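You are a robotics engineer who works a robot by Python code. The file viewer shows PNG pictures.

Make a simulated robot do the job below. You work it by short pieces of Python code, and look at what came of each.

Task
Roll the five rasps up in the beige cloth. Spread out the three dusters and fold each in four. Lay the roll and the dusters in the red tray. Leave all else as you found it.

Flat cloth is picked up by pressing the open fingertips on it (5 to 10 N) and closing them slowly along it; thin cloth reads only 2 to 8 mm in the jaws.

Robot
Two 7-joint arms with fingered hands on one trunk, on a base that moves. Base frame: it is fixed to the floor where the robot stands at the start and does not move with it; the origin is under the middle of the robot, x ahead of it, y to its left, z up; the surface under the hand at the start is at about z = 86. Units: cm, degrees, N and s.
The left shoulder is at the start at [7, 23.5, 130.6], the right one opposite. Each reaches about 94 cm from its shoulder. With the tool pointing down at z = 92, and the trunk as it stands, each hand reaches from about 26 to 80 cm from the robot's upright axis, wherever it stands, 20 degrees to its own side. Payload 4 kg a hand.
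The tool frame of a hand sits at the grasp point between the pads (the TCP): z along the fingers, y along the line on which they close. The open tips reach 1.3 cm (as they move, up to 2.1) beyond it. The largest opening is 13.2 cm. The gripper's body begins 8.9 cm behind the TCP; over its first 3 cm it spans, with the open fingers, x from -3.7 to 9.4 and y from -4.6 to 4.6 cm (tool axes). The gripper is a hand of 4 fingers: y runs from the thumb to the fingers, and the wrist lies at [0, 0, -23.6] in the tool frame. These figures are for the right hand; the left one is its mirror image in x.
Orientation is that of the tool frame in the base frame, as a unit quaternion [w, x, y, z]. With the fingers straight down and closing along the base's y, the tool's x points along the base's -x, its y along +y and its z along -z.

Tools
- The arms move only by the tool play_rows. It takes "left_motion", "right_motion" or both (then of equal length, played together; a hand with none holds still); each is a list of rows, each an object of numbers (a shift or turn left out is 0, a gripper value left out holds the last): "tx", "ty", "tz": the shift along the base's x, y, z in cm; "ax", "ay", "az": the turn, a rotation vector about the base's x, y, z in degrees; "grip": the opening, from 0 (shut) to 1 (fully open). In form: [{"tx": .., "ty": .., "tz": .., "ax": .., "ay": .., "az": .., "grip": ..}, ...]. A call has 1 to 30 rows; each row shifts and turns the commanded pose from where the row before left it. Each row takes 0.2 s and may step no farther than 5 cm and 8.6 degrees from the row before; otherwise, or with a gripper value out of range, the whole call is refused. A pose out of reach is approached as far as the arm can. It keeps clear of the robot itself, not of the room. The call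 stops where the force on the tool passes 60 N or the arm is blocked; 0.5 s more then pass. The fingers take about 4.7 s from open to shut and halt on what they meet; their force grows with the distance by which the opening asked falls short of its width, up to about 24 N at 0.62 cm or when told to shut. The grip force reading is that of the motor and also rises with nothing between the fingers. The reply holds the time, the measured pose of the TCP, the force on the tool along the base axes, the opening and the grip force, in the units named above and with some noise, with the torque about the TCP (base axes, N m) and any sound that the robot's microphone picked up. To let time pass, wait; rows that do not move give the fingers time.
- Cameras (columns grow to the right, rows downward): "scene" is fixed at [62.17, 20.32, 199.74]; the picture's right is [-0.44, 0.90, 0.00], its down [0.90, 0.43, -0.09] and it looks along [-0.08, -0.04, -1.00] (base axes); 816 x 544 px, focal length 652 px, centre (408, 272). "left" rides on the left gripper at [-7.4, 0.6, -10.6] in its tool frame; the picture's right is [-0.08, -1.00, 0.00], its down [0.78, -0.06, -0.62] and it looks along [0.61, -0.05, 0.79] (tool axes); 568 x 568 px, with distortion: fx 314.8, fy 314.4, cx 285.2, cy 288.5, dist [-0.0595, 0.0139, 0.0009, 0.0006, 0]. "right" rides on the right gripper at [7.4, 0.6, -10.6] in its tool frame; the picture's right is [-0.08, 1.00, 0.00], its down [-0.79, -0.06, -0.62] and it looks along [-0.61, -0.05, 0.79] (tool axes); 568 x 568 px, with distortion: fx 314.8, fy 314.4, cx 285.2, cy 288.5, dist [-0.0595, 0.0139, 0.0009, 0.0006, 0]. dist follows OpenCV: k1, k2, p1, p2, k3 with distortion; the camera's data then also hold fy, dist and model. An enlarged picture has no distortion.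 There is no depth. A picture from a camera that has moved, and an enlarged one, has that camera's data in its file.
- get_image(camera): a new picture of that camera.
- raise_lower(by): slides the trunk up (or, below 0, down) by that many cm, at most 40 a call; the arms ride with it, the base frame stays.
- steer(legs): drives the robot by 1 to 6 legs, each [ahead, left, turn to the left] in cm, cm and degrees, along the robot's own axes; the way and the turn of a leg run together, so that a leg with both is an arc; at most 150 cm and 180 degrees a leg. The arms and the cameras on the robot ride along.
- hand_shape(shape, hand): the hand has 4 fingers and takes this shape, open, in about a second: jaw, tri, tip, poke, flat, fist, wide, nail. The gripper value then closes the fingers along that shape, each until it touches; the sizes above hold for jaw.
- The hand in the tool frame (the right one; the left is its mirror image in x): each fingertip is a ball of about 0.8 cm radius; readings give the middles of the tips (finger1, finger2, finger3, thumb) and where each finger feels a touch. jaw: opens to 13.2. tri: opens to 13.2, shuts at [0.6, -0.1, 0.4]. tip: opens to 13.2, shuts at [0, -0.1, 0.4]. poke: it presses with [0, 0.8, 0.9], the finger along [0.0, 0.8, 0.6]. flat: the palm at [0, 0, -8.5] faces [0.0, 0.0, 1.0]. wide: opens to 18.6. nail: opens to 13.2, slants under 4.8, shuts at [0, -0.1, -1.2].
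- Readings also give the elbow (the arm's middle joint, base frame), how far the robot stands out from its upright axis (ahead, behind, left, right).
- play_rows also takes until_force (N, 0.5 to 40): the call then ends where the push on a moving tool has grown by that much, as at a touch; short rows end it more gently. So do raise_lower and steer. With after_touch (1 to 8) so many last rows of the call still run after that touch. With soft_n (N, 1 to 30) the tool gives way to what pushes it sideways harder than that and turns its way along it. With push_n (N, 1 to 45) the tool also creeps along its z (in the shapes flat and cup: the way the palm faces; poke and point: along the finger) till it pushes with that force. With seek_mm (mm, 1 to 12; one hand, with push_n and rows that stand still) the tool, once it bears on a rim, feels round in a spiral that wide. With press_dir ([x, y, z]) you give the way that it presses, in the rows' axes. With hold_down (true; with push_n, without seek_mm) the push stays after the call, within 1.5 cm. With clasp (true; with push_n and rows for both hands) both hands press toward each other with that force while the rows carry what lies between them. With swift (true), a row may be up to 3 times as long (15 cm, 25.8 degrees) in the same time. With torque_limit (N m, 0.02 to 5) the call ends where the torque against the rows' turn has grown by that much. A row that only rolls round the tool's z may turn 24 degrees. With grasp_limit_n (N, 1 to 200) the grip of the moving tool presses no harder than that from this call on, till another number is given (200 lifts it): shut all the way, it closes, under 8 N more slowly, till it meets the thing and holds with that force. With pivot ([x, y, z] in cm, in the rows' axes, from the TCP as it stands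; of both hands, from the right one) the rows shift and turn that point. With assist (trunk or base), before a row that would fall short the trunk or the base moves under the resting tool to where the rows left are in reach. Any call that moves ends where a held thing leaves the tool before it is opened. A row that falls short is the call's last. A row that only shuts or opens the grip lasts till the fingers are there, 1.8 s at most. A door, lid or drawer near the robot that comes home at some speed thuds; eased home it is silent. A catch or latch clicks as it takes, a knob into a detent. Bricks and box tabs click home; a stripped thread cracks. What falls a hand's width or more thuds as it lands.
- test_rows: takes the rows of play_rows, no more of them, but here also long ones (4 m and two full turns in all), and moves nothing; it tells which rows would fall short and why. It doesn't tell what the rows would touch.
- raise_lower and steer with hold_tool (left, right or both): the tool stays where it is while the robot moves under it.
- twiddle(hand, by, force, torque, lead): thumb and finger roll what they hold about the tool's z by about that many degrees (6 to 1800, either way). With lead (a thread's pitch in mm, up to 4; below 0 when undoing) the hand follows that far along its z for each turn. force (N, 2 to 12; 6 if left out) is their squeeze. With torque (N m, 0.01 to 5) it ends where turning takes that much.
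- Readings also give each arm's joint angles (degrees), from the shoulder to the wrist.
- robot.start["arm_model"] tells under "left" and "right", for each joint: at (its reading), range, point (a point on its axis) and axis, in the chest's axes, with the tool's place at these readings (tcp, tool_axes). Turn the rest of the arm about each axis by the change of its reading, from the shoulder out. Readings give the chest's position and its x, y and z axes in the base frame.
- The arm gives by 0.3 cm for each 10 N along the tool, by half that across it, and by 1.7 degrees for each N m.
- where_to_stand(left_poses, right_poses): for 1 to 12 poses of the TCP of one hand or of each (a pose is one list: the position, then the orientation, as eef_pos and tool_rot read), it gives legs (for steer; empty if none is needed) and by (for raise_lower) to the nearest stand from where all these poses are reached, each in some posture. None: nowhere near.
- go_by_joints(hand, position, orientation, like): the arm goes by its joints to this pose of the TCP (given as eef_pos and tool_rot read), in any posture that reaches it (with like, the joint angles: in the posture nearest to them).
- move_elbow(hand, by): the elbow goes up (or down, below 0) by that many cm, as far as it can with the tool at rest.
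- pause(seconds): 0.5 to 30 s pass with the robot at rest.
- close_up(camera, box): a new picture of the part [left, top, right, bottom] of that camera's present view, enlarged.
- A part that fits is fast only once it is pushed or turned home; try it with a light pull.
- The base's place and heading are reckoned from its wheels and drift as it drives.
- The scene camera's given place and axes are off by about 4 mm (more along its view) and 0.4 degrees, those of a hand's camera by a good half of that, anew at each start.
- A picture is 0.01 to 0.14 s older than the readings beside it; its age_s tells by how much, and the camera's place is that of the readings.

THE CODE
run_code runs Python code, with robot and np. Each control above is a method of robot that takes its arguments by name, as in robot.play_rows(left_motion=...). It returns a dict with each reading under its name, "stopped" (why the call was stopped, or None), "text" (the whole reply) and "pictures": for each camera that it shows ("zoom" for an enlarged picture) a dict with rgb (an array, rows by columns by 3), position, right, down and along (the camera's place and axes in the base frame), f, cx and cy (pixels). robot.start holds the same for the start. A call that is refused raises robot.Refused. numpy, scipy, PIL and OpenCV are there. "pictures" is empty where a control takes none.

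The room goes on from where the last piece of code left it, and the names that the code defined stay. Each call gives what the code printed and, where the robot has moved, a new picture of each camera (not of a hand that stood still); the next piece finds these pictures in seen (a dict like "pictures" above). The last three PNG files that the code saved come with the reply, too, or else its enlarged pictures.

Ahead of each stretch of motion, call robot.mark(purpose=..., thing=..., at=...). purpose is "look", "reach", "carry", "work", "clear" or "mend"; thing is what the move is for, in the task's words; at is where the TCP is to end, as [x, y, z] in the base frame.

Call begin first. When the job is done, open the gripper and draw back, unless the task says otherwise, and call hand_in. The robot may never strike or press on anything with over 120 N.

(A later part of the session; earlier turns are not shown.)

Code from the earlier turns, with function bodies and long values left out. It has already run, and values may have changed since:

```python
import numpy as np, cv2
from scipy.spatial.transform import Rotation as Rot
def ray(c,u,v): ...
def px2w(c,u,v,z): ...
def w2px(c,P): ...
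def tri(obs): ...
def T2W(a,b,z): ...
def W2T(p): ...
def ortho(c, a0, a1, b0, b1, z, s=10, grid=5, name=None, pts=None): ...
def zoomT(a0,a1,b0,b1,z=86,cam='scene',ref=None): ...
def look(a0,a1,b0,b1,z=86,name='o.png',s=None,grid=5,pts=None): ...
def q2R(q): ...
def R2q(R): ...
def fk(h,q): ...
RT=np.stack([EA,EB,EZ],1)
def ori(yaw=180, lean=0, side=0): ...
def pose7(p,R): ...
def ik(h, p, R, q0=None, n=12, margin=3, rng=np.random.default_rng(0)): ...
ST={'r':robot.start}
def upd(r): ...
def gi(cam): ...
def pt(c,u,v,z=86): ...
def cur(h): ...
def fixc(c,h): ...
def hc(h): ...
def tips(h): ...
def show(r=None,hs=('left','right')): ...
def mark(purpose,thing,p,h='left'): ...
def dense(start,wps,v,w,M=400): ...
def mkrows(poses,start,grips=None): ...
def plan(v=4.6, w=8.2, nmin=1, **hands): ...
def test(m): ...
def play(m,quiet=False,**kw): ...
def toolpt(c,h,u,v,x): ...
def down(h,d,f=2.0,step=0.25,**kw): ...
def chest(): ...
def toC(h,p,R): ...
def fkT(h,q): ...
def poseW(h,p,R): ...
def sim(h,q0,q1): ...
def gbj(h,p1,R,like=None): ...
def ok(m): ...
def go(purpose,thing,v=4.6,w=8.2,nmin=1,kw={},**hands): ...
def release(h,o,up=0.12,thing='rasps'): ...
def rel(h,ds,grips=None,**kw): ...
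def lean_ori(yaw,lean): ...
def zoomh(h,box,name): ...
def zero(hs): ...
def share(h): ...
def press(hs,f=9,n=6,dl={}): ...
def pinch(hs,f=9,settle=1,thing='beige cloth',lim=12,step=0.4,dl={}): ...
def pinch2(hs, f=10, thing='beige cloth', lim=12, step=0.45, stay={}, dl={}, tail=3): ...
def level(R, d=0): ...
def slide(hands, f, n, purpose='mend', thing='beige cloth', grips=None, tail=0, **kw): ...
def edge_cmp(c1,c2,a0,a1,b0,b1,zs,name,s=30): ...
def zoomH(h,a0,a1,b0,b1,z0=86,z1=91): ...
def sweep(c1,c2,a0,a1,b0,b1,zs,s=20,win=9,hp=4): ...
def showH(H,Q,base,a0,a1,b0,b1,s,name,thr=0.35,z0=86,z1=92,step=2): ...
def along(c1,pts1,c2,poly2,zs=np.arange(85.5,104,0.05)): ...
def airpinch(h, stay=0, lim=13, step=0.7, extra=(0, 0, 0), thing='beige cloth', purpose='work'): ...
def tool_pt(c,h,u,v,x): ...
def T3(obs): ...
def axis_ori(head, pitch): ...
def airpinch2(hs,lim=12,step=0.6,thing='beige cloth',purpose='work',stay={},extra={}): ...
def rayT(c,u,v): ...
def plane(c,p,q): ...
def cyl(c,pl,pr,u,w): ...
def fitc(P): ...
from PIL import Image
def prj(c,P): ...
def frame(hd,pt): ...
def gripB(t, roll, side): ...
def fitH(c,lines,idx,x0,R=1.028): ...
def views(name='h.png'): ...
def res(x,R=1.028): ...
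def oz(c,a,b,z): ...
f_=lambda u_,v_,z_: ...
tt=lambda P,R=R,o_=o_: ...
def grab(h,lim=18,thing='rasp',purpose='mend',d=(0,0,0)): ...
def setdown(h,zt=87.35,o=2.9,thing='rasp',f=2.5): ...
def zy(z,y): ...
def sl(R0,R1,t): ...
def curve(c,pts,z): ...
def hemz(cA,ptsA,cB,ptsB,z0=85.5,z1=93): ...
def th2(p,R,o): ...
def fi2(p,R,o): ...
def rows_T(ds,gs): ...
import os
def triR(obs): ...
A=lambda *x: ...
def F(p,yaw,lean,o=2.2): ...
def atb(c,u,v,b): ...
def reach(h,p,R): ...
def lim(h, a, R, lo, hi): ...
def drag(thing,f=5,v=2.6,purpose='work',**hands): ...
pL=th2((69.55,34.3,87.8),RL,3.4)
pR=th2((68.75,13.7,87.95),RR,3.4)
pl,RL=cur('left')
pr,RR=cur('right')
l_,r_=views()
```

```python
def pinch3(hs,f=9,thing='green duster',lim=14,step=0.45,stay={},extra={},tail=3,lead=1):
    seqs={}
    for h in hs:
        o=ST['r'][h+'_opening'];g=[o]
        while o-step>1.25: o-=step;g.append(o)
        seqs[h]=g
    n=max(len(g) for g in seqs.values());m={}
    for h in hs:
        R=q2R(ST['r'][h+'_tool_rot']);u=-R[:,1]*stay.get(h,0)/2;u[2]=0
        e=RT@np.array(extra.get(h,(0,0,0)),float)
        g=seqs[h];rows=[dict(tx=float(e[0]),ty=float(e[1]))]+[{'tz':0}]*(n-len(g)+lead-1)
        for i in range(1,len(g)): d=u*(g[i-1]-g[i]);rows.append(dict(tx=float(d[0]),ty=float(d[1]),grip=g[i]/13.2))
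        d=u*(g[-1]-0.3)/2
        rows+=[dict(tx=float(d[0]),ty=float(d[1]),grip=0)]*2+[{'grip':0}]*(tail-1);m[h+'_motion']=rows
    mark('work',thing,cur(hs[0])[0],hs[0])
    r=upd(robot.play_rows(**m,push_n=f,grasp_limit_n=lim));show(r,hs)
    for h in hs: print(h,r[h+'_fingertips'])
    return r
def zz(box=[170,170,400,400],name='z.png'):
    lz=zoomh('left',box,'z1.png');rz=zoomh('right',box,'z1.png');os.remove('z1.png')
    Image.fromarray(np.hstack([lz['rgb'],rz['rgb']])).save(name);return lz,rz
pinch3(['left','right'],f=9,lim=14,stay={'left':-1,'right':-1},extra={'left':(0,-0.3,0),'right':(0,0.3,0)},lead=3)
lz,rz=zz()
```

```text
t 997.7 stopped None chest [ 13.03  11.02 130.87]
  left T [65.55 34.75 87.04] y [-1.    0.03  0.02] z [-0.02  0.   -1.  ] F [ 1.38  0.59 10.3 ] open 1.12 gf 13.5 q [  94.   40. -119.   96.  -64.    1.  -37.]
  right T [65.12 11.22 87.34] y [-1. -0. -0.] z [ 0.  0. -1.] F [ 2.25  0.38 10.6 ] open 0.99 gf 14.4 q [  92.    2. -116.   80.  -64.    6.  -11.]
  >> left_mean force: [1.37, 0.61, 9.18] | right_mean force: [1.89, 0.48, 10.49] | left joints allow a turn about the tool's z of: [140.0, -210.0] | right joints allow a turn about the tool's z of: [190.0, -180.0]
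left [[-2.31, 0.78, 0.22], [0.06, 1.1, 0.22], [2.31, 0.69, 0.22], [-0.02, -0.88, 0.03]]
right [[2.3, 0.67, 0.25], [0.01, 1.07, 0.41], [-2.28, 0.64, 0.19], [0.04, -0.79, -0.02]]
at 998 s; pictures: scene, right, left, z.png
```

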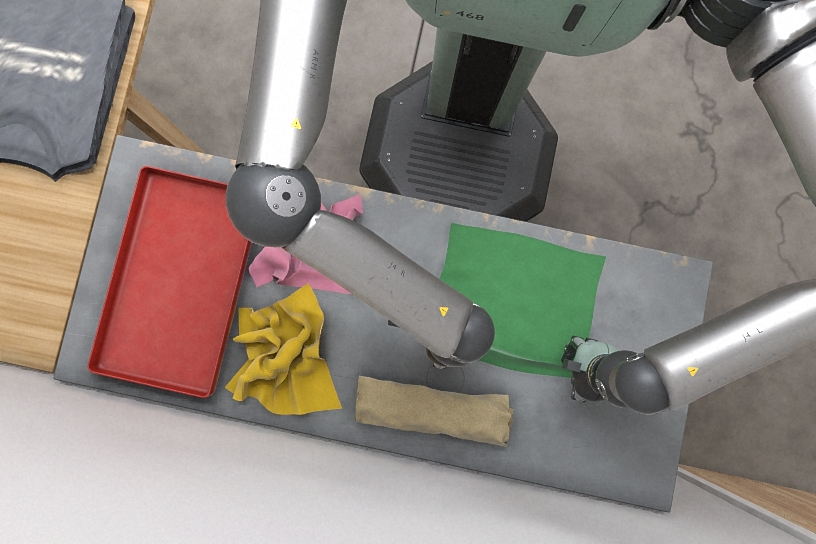

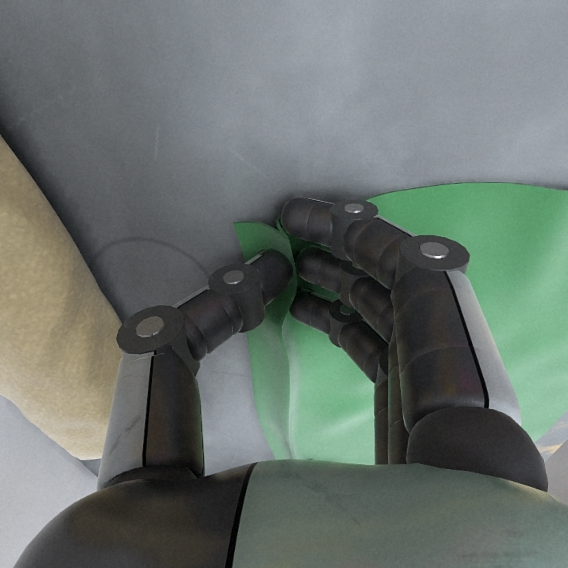

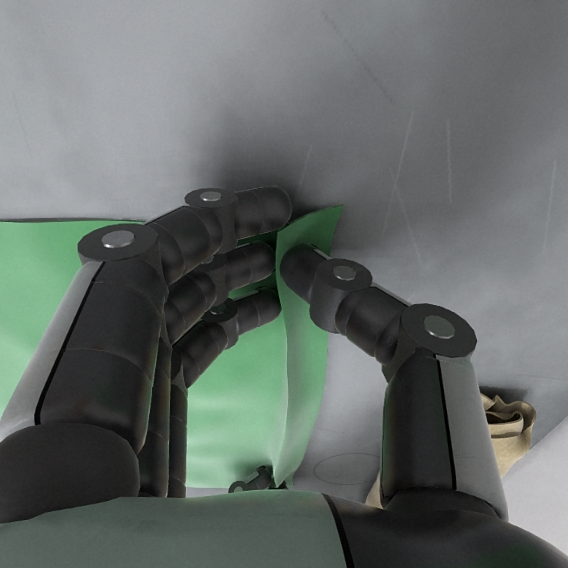

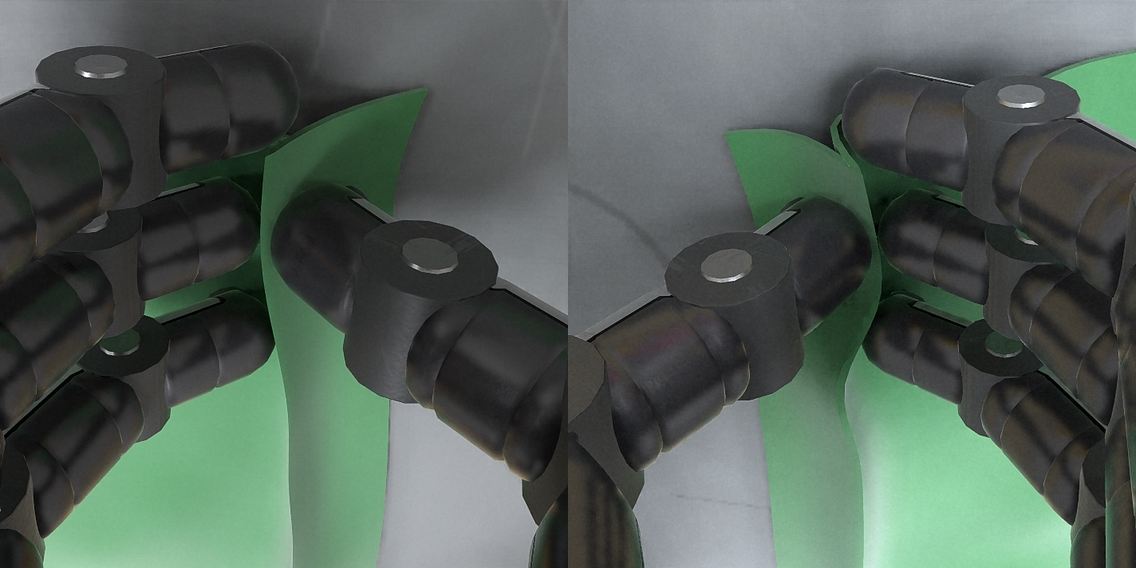

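```python
c1,o=look(41,60,4,42,z=86.1,name='o0.png',grid=2)
Rl=ori(180);Rr=ori(180)
go('work','green duster',v=2.2,left=[(A(64.8,34.7,89.6),Rl,None),(A(62,34.7,92.3),Rl,None),(A(58,34.7,93.2),Rl,None),(A(54,34.7,91.8),Rl,None),(A(51.6,34.7,89.0),Rl,None)],
 right=[(A(64.4,11.2,89.8),Rr,None),(A(61.6,11.2,92.4),Rr,None),(A(57.6,11.2,93.3),Rr,None),(A(53.6,11.2,91.9),Rr,None),(A(51.1,11.2,89.1),Rr,None)])
l_,r_=views()
c1,o=look(41,66,4,42,z=86.2,name='o1.png',grid=2)
```

```text
t 1000.6 stopped None chest [ 13.03  11.09 130.63]
  left T [51.37 34.77 88.56] y [-1.    0.    0.01] z [-0.01  0.   -1.  ] F [-0.48 -0.71 -0.1 ] open 0.15 gf 14.1 q [  96.   53. -120.  126.  -68.  -12.  -20.]
  right T [50.91 11.15 88.74] y [-1.   -0.    0.01] z [-0.01 -0.   -1.  ] F [-0.12  0.34  0.4 ] open 0.27 gf 13.6 q [  93.    6. -112.  109.  -69.   -4.   12.]
  >> left joints allow a turn about the tool's z of: [150.0, -190.0] | right joints allow a turn about the tool's z of: [160.0, -200.0]
at 1001 s; pictures: scene, right, left, o0.png, h.png, o1.png
```

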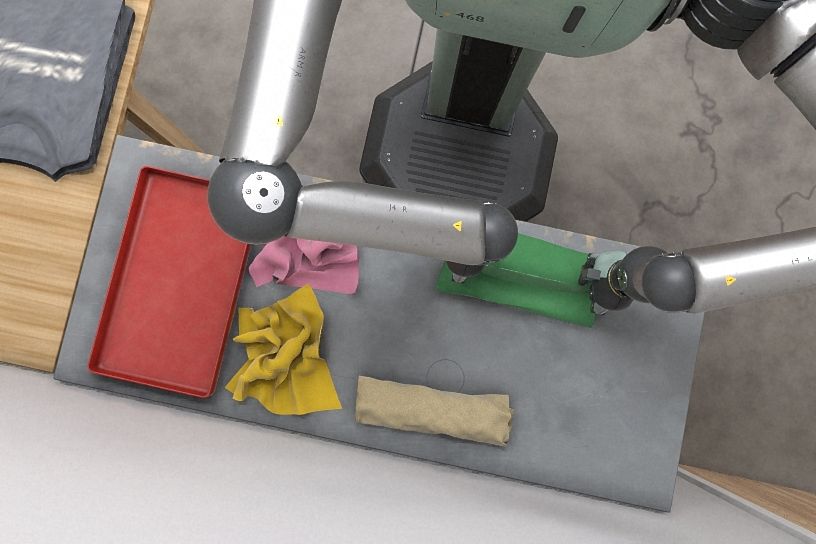

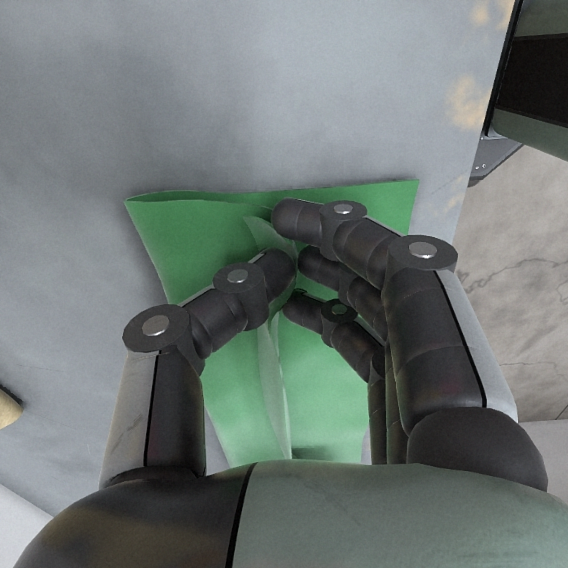

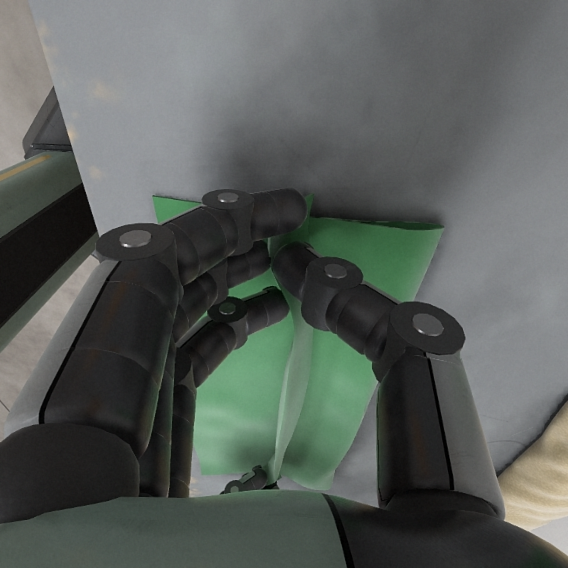

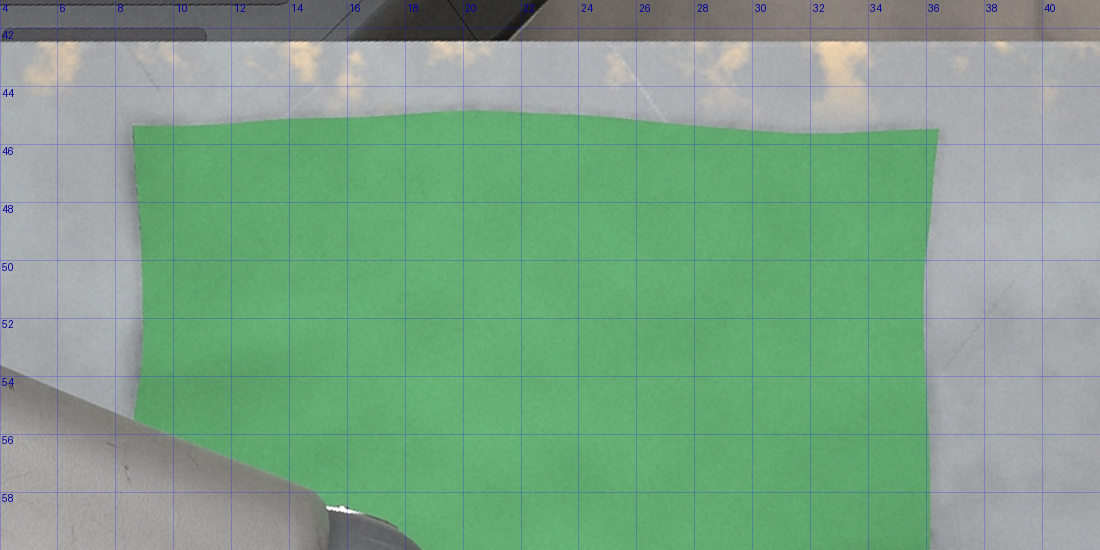

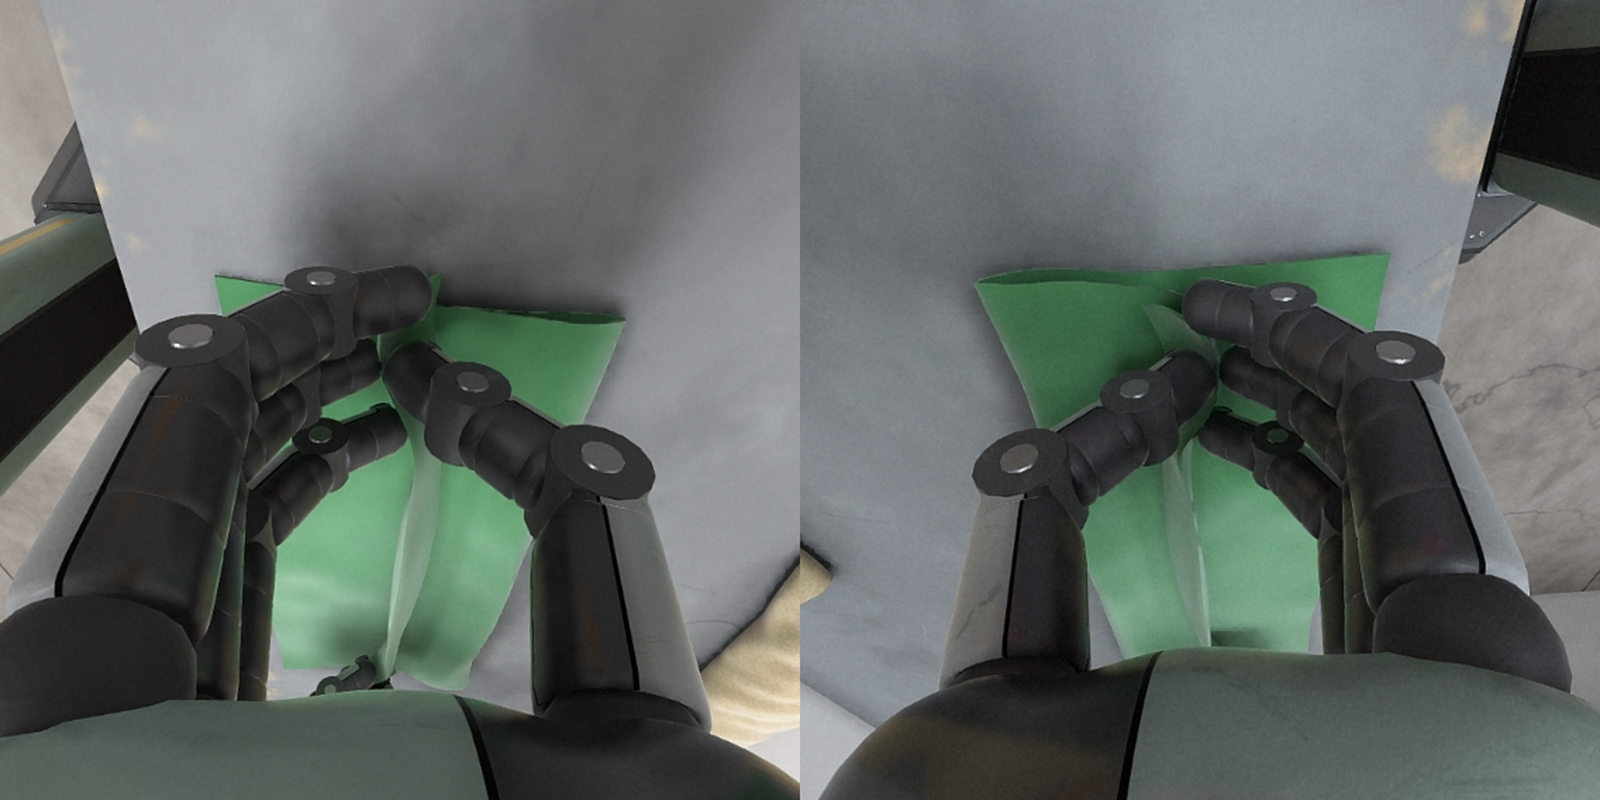

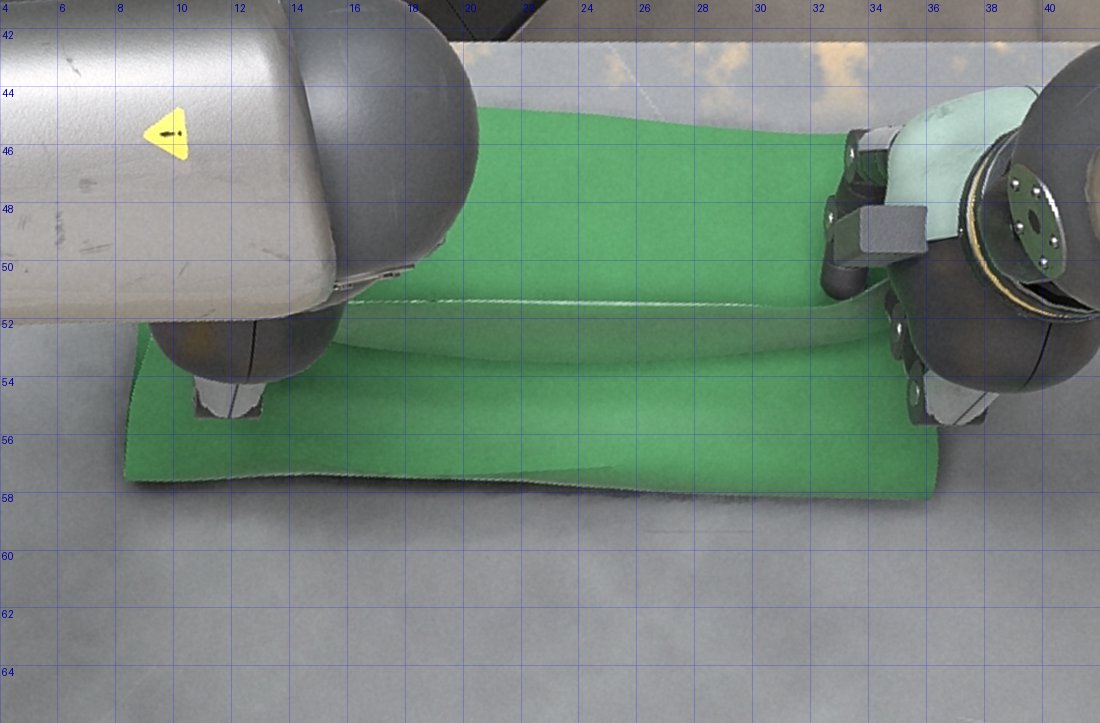

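```python
mark('clear','green duster',A(49.5,34.7,88.2),'left')
ds=[(-0.1,0,-0.4),(-0.5,0,0),(-0.6,0,0),(-0.6,0,0)];gs=[None,1.3,2.0,2.6]
r=upd(robot.play_rows(left_motion=rows_T(ds,gs),right_motion=rows_T(ds,gs)));show(r,['left','right'])
l_,r_=views()
```

```text
t 1001.9 stopped None chest [ 13.02  11.1  130.63]
  left T [49.55 34.79 88.19] y [-1.    0.    0.01] z [-0.01  0.   -1.  ] F [-0.44 -0.1   0.1 ] open 2.38 gf 0.1 q [  94.   54. -120.  129.  -68.  -14.  -18.]
  right T [49.05 11.15 88.37] y [-1.   -0.    0.01] z [-0.01 -0.   -1.  ] F [-0.65 -0.56  0.7 ] open 2.47 gf 0.1 q [  92.    5. -112.  112.  -69.   -6.   15.]
  >> left joints allow a turn about the tool's z of: [150.0, -190.0] | right joints allow a turn about the tool's z of: [160.0, -200.0]
at 1002 s; pictures: scene, right, left, h.png
```

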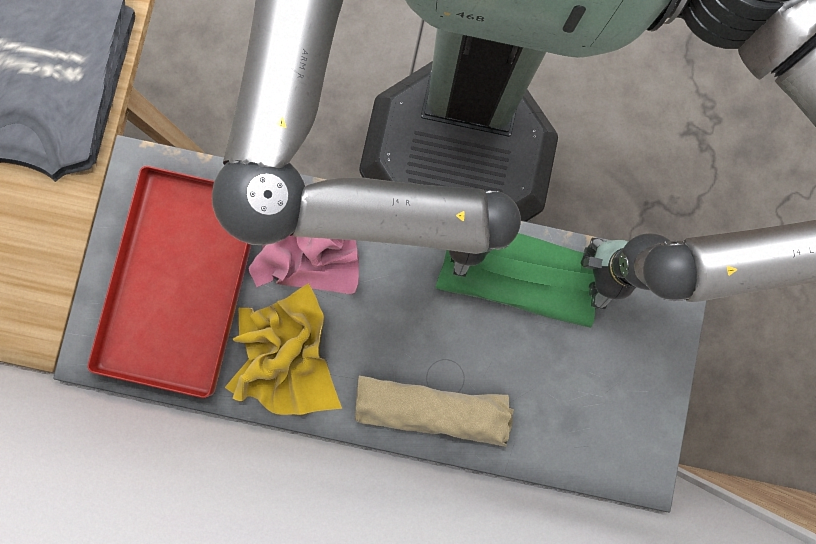

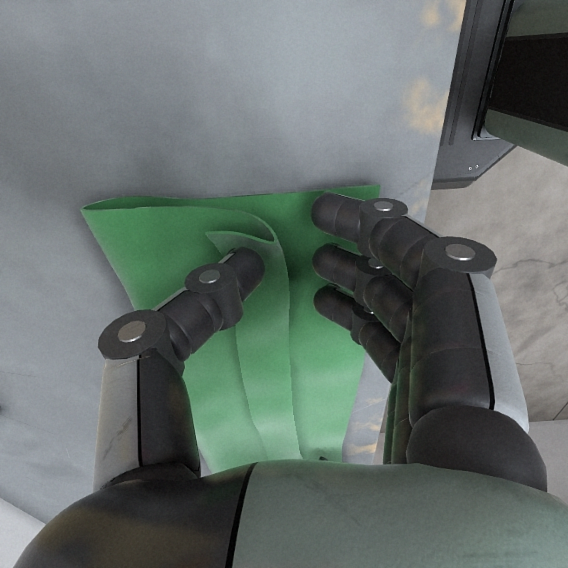

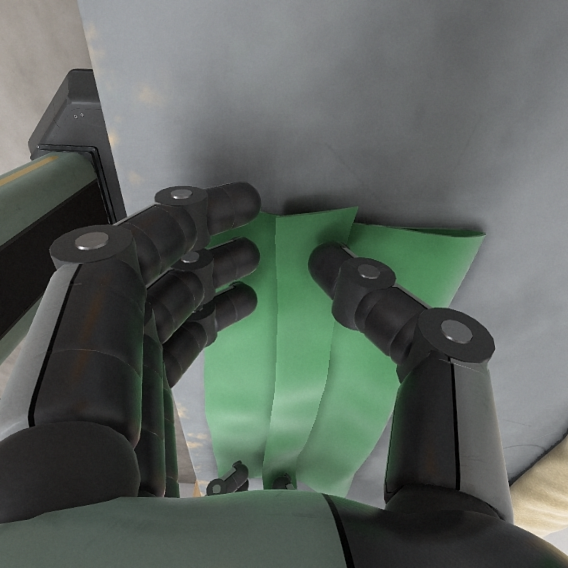

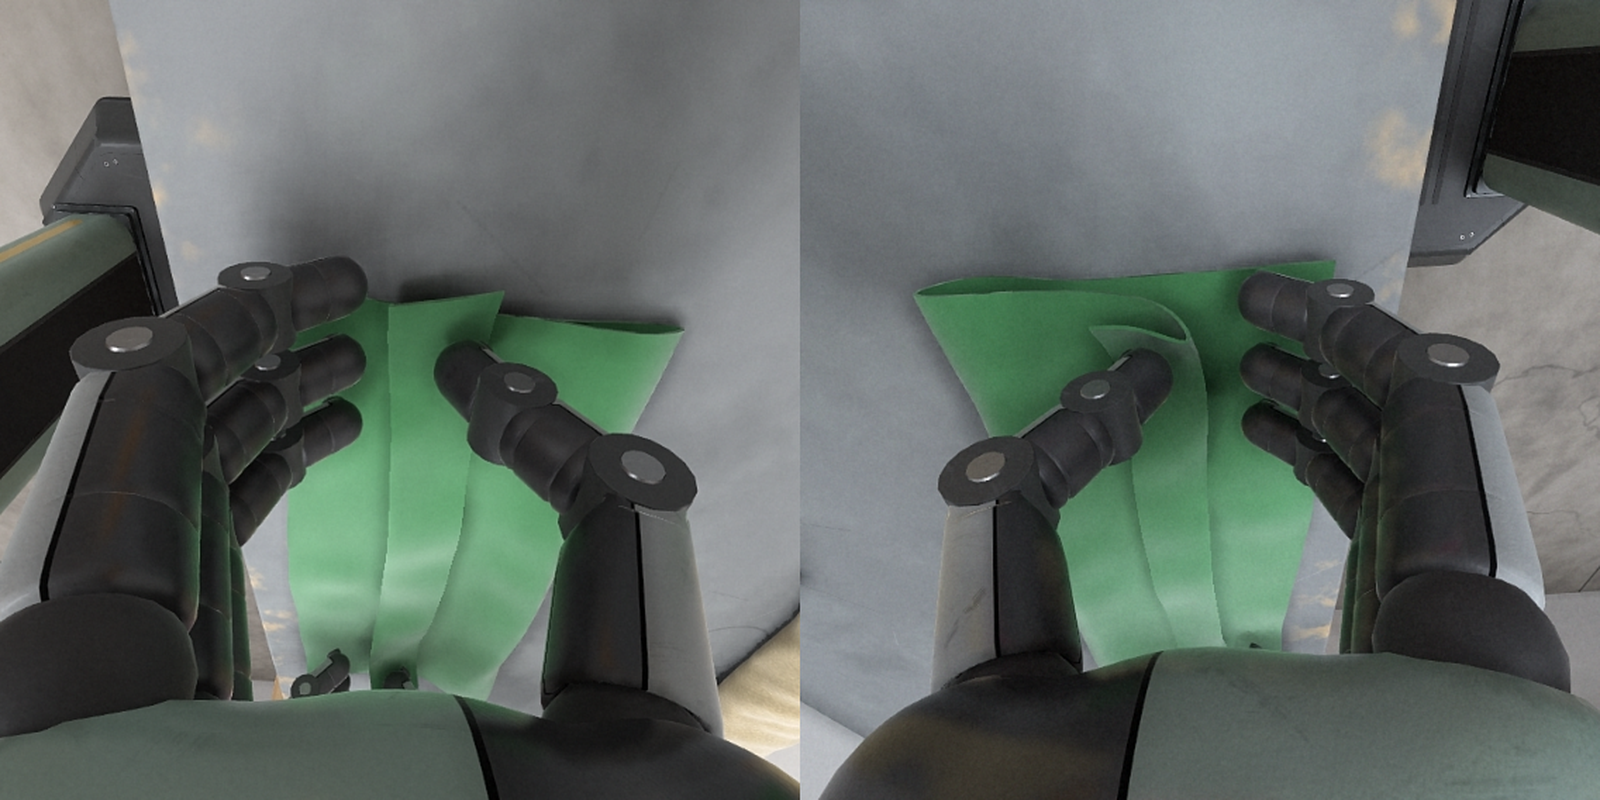

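```python
c1,o=look(41,62,4,42,z=86.6,name='o1.png',grid=1)
_=ortho(l_,42,60,24,40,86.6,s=45,grid=1,name='o2.png')
_=ortho(r_,42,60,5,21,86.6,s=45,grid=1,name='o3.png')
```

```text
at 1002 s; pictures: o1.png, o2.png, o3.png
```

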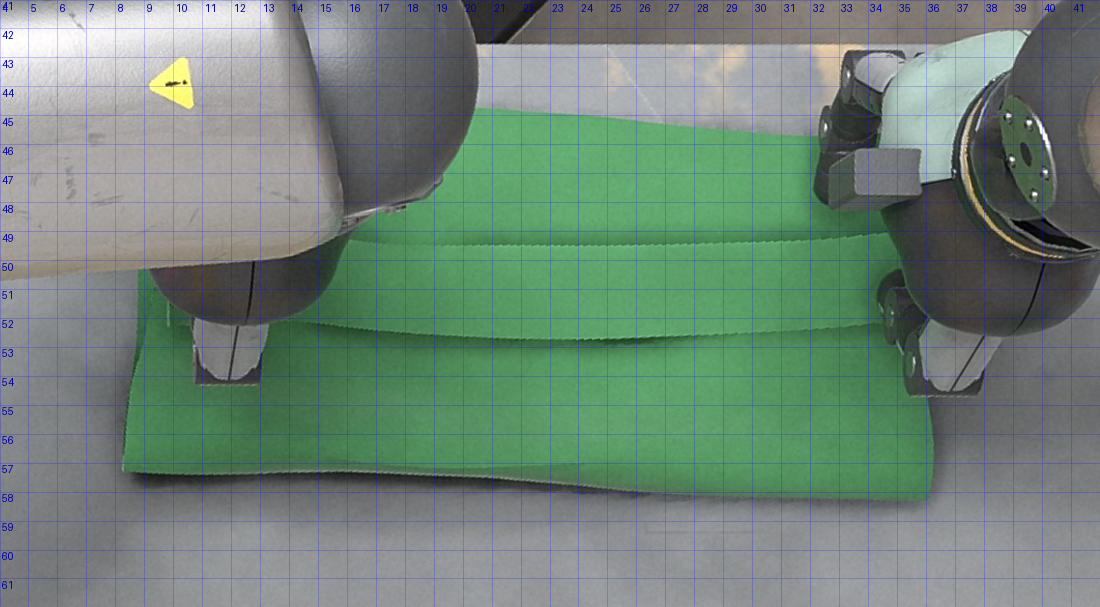

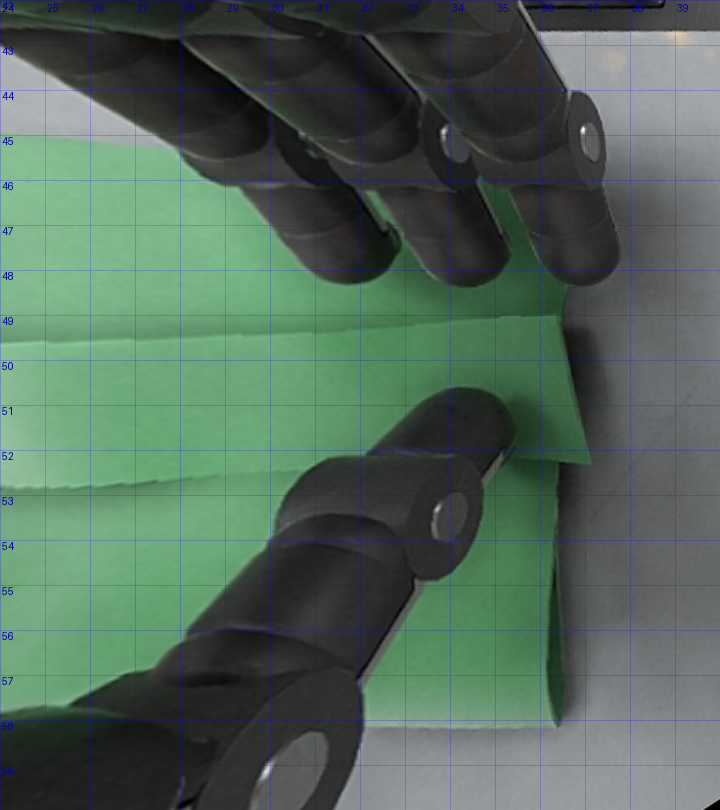

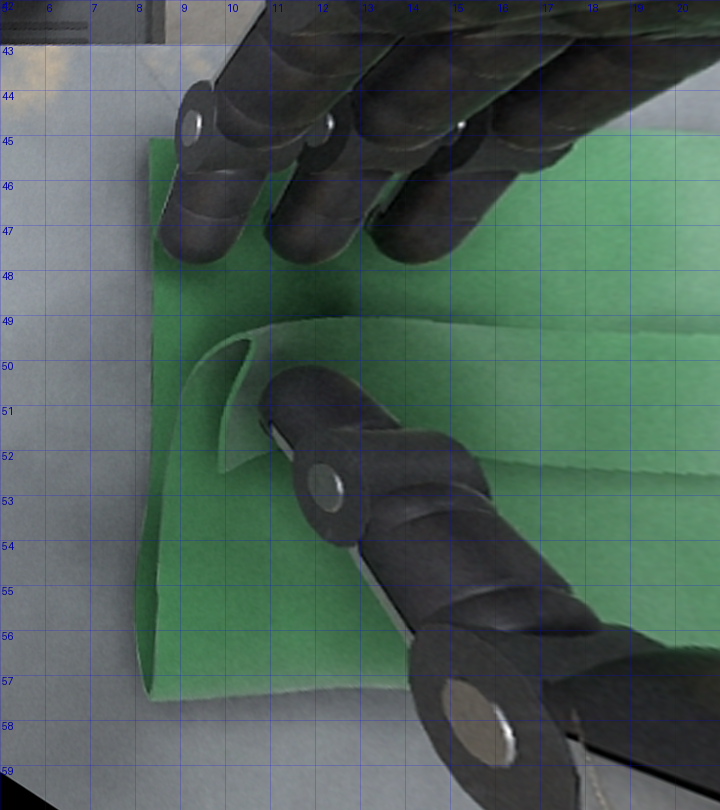

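```python
def stroke(hs,o1,f=6,thing='green duster',dlean=0.8,step=0.55,stay=1):
    # open the hand under a push; stay=+1: thumb stays and the fingers go outward
    m={};n=max(int(np.ceil((o1-ST['r'][h+'_opening'])/step)) for h in hs)
    for h in hs:
        o=ST['r'][h+'_opening'];R=q2R(ST['r'][h+'_tool_rot']);u=R[:,1]*stay/2;u[2]=0
        a=np.cross(R[:,1],[0,0,-1]);a=a/np.linalg.norm(a)*dlean/n   # fingers go down
        g=np.linspace(o,o1,n+1)
        m[h+'_motion']=[dict(tx=float(u[0]*(g[i]-g[i-1])),ty=float(u[1]*(g[i]-g[i-1])),ax=float(a[0]),ay=float(a[1]),grip=float(g[i]/13.2)) for i in range(1,n+1)]+[{'tz':0}]
    mark('work',thing,cur(hs[0])[0],hs[0]);r=upd(robot.play_rows(**m,push_n=f));show(r,hs)
    for h in hs: print(h,tips(h).tolist())
    return r
pl,_=cur('left');pr,_=cur('right')
RL=ori(180,-1.5);RR=ori(180,-1.2)
qL=fi2((51.9,33.2,87.5),RL,2.0);qR=fi2((51.8,12.9,87.65),RR,2.0)
go('reach','green duster',v=2.2,left=[(pl+[0.3,0,1.0],RL,2.0),(qL+[-0.5,0,1.3],RL,2.0),(qL,RL,2.0)],right=[(pr+[0.3,0,1.0],RR,2.0),(qR+[-0.5,0,1.3],RR,2.0),(qR,RR,2.0)])
zero(['left','right']);mark('work','green duster',qL,'left')
press(['left','right'],f=6,n=5)
l_,r_=views()
```

```text
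t 1003.4 stopped None chest [ 13.06  11.1  130.58]
  left T [53.76 33.21 87.96] y [-1.   -0.01  0.02] z [-0.02 -0.   -1.  ] F [-0.61  0.04  0.2 ] open 1.96 gf 0.1 q [  95.   48. -119.  121.  -67.   -9.  -20.]
  right T [53.66 12.96 88.02] y [-1.    0.    0.02] z [-0.02  0.   -1.  ] F [-0.05  0.22  1.  ] open 1.89 gf 0.0 q [  92.    3. -112.  101.  -68.   -1.    7.]
  >> left joints allow a turn about the tool's z of: [150.0, -190.0] | right joints allow a turn about the tool's z of: [170.0, -200.0]
left thumb share,F,x (-0.2, 4.8, -1.3) z 87.56 tips z [0.53 0.53 0.47 0.37] [0.04, 0.05, 0.02] None
right thumb share,F,x (0.34, 4.5, -1.4) z 87.79 tips z [0.55 0.45 0.65 0.27] [0.0, 0.04, 0.01] None
at 1005 s; pictures: scene, right, left, h.png
```

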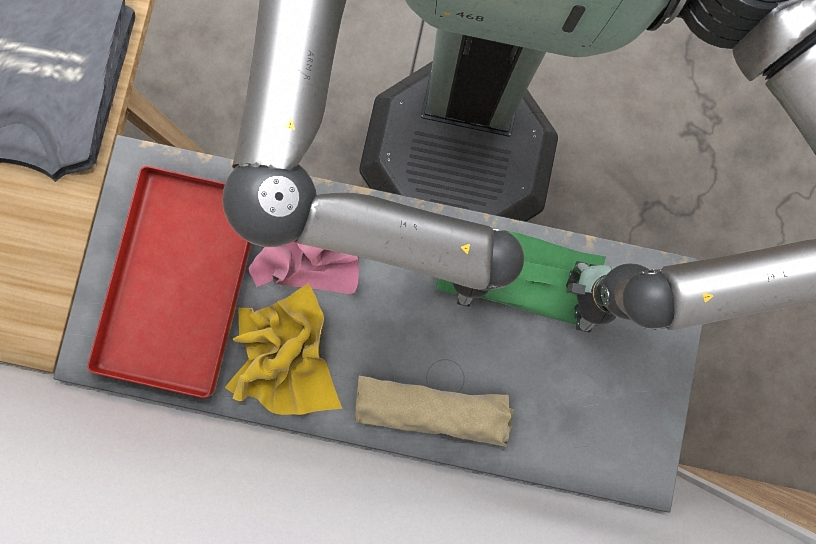

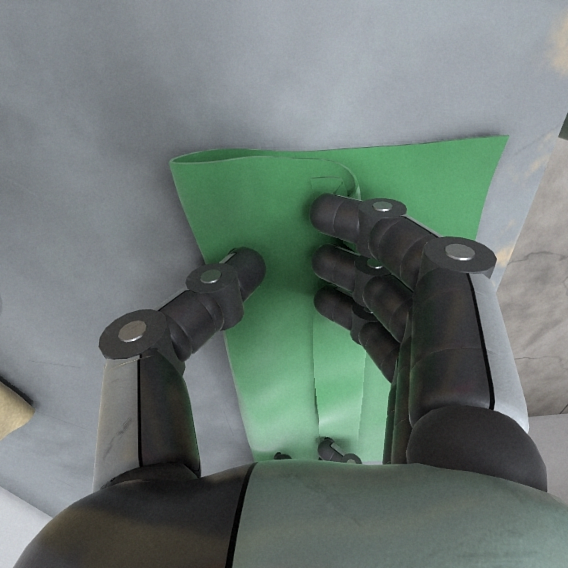

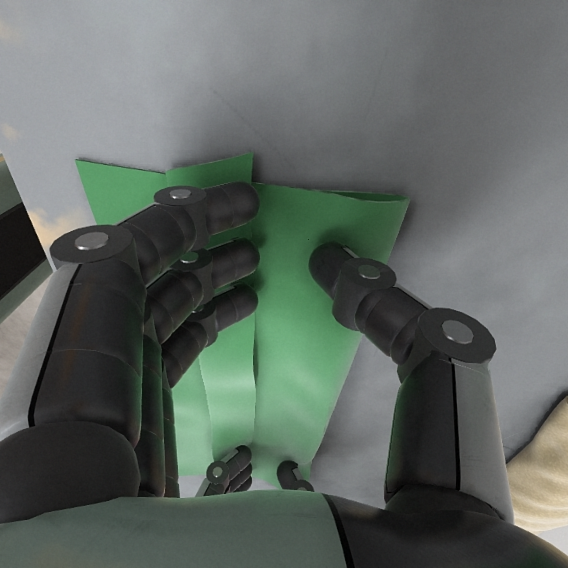

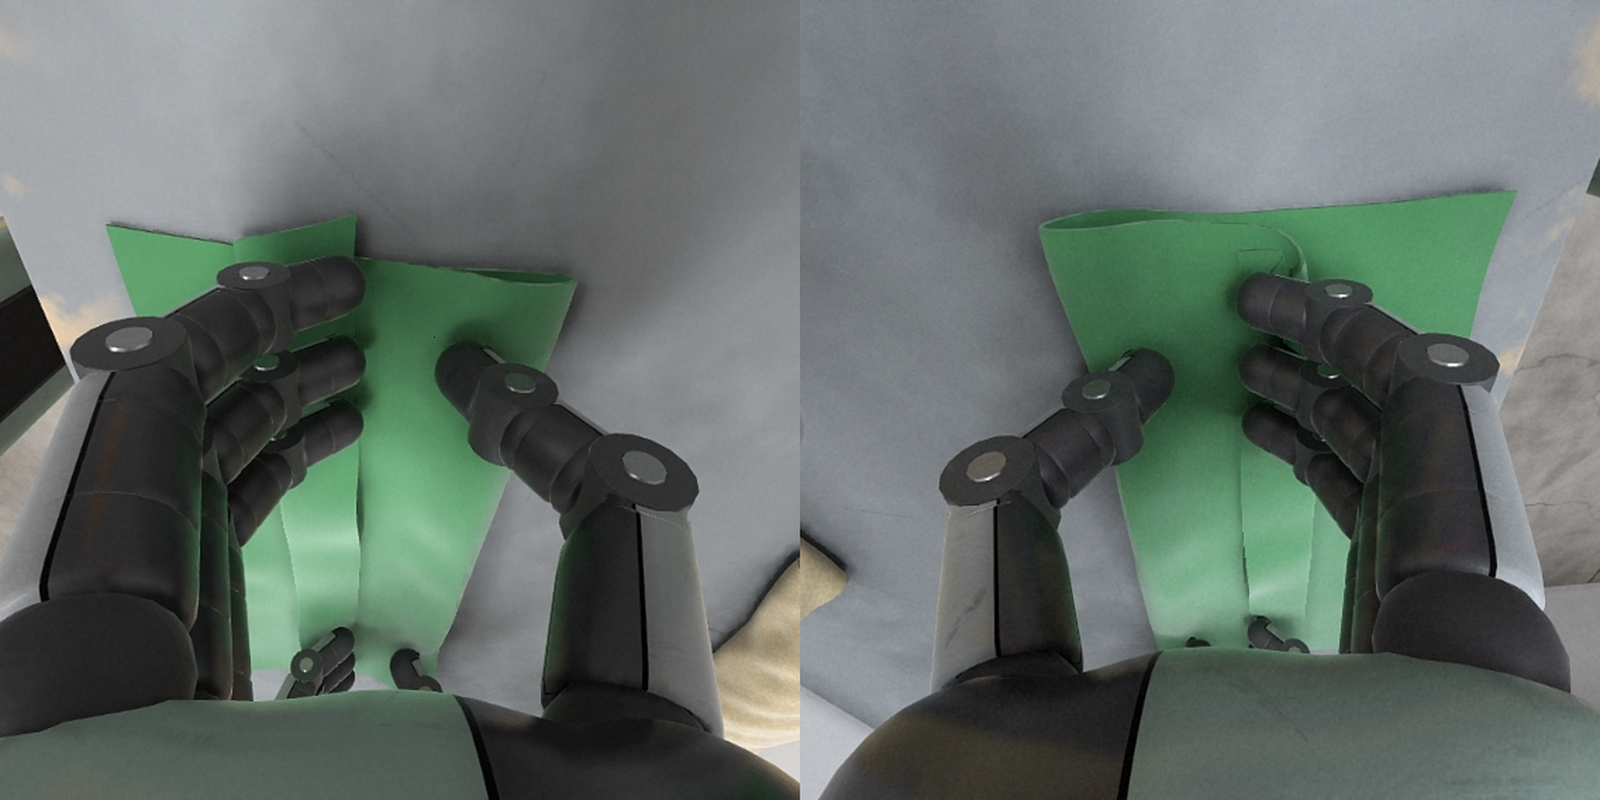

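```python
def stroke(hs,o1,f=6,thing='green duster',dlean={},step=0.55,stay=1):
    m={};n=max(int(np.ceil((o1-ST['r'][h+'_opening'])/step)) for h in hs)
    for h in hs:
        o=ST['r'][h+'_opening'];R=q2R(ST['r'][h+'_tool_rot']);u=R[:,1]*stay/2;u[2]=0
        a=np.cross(R[:,1],[0,0,-1]);a=a/np.linalg.norm(a)*dlean.get(h,0)/n   # >0: fingers go down
        g=np.linspace(o,o1,n+1)
        m[h+'_motion']=[dict(tx=float(u[0]*(g[i]-g[i-1])),ty=float(u[1]*(g[i]-g[i-1])),ax=float(a[0]),ay=float(a[1]),grip=float(g[i]/13.2)) for i in range(1,n+1)]+[{'tz':0}]
    mark('work',thing,cur(hs[0])[0],hs[0]);r=upd(robot.play_rows(**m,push_n=f));show(r,hs)
    for h in hs: print(h,tips(h).tolist(),share(h))
    return r
stroke(['left','right'],5.0,f=7,dlean={'left':-0.2,'right':0.2})
l_,r_=views()
c1,o=look(41,62,4,42,z=86.6,name='o1.png',grid=1)
```

```text
t 1006.6 stopped None chest [ 13.    11.04 130.58]
  left T [52.35 33.2  87.47] y [-1.   -0.01  0.03] z [-0.03  0.   -1.  ] F [-0.36 -0.22  6.9 ] open 5.25 gf 1.0 q [  94.   49. -119.  123.  -66.  -11.  -19.]
  right T [52.21 12.91 87.68] y [-1.    0.    0.02] z [-0.02 -0.   -1.  ] F [-0.63  0.36  6.  ] open 5.08 gf 4.1 q [  91.    3. -112.  103.  -68.   -3.   10.]
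  >> left joints allow a turn about the tool's z of: [150.0, -190.0] | right joints allow a turn about the tool's z of: [160.0, -200.0]
left [[49.09181562221608, 35.47075552825618, 87.06354314211669], [48.653309964365214, 33.18844742846812, 87.05445877782438], [48.66567910139143, 30.858477610744846, 87.06382109312514], [55.677475655637366, 33.14494683146416, 87.1144924318486]] (-0.06, 6.7, -0.9)
right [[48.52631303241503, 10.57237449124044, 87.20507510055431], [49.10235615457034, 12.881301296572179, 87.2833779040682], [48.59622035533001, 15.31226723726018, 87.23016937146059], [55.50483598742744, 12.868677027775595, 87.37333688191625]] (0.3, 5.0, 1.4)
at 1008 s; pictures: scene, right, left, h.png, o1.png
```

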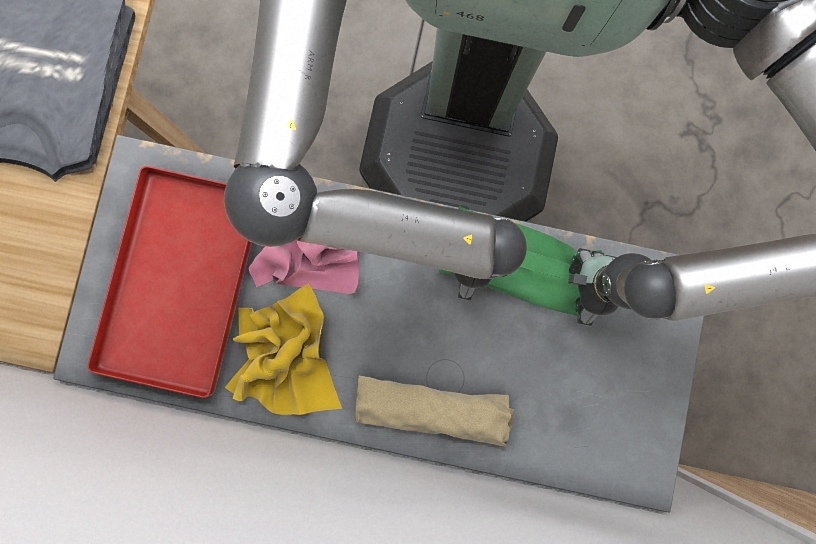

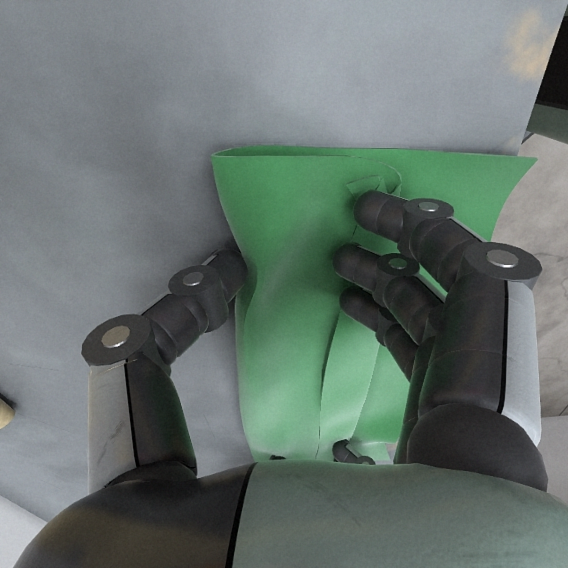

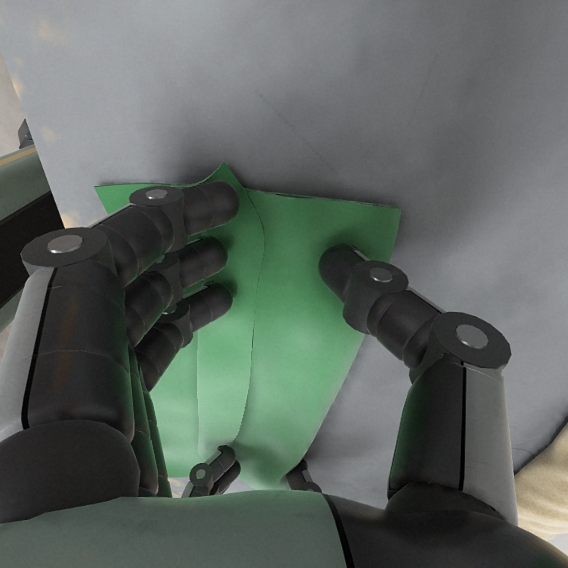

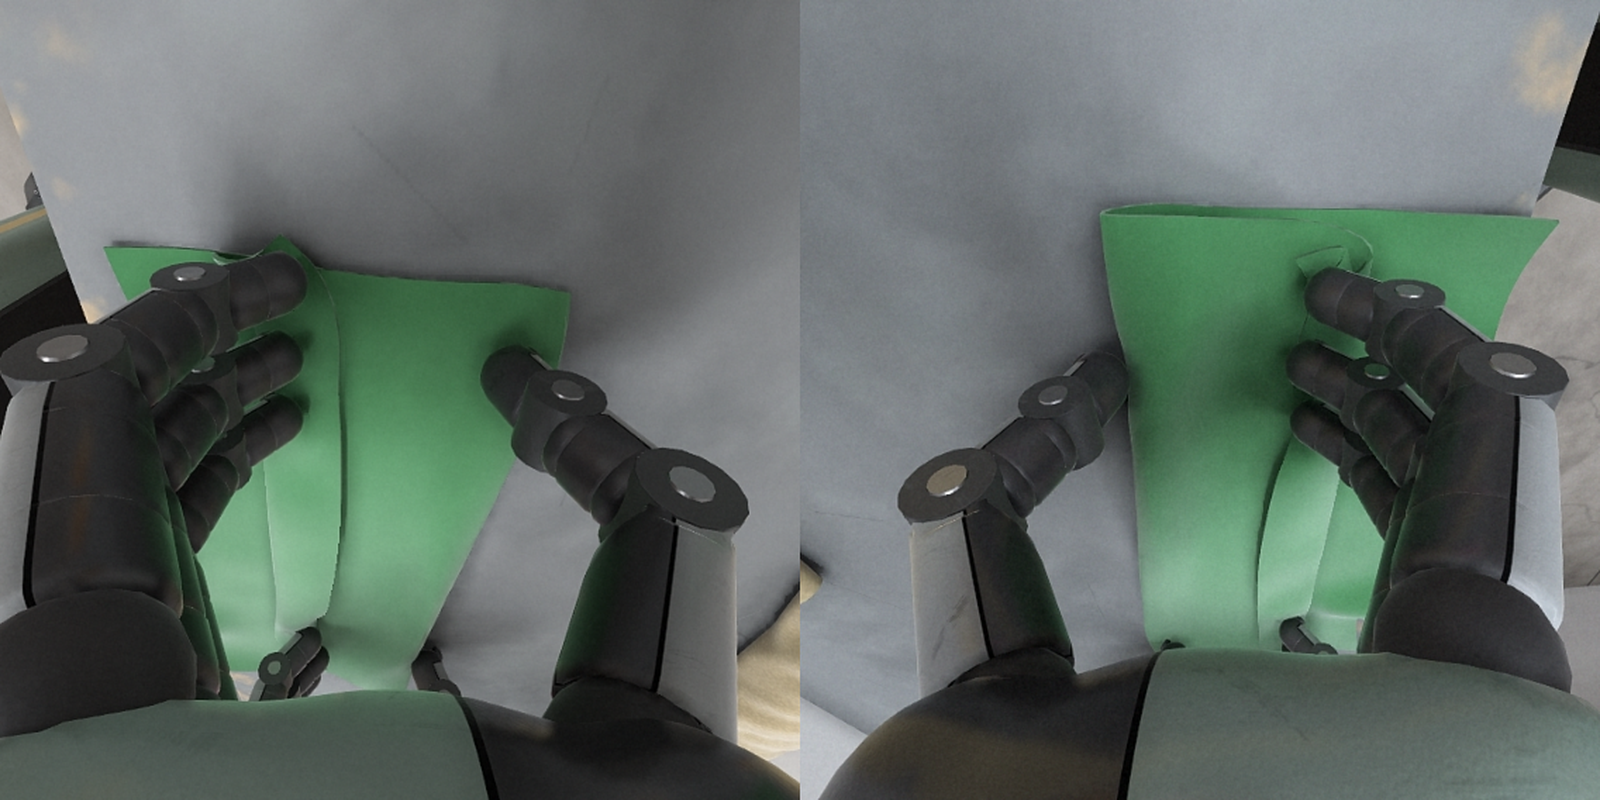

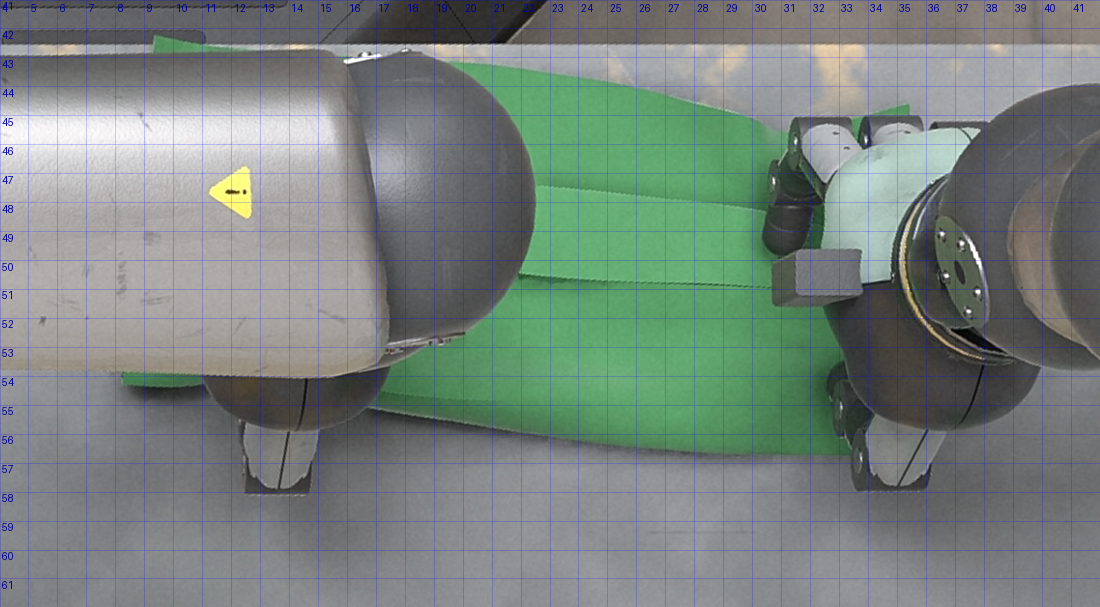

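```python
pl,_=cur('left');pr,_=cur('right')
RL=ori(180,-1);RR=ori(175,-0.5)
qL=th2((56.0,33.8,89.3),RL,2.8);qR=th2((53.7,10.6,89.5),RR,2.8)
go('mend','green duster',v=2.2,left=[(pl+[0,0,1.4],RL,None),(qL+[0,0,0.3],RL,2.8)],right=[(pr+[0,0,1.4],ori(180,-1),None),(qR+[0,0,0.3],RR,2.8)],nmin=6)
l_,r_=views()
_=ortho(l_,42,60,24,40,86.4,s=45,grid=1,name='o2.png',pts=list(tips('left')))
_=ortho(r_,42,60,5,21,86.4,s=45,grid=1,name='o3.png',pts=list(tips('right')))
```

```text
t 1009.6 stopped None chest [ 13.07  11.08 130.59]
  left T [53.62 33.8  89.84] y [-1.    0.    0.02] z [-0.02  0.   -1.  ] F [-0.9 -0.3  0.4] open 2.79 gf 0.1 q [  97.   50. -118.  124.  -69.   -8.  -20.]
  right T [51.38 10.74 90.02] y [-1.    0.09  0.01] z [-0.01  0.   -1.  ] F [-0.39  0.09  0.9 ] open 2.72 gf 0.1 q [  93.    7. -110.  110.  -71.   -4.   17.]
  >> left joints allow a turn about the tool's z of: [150.0, -190.0] | right joints allow a turn about the tool's z of: [150.0, -200.0]
at 1010 s; pictures: scene, right, left, h.png, o2.png, o3.png
```

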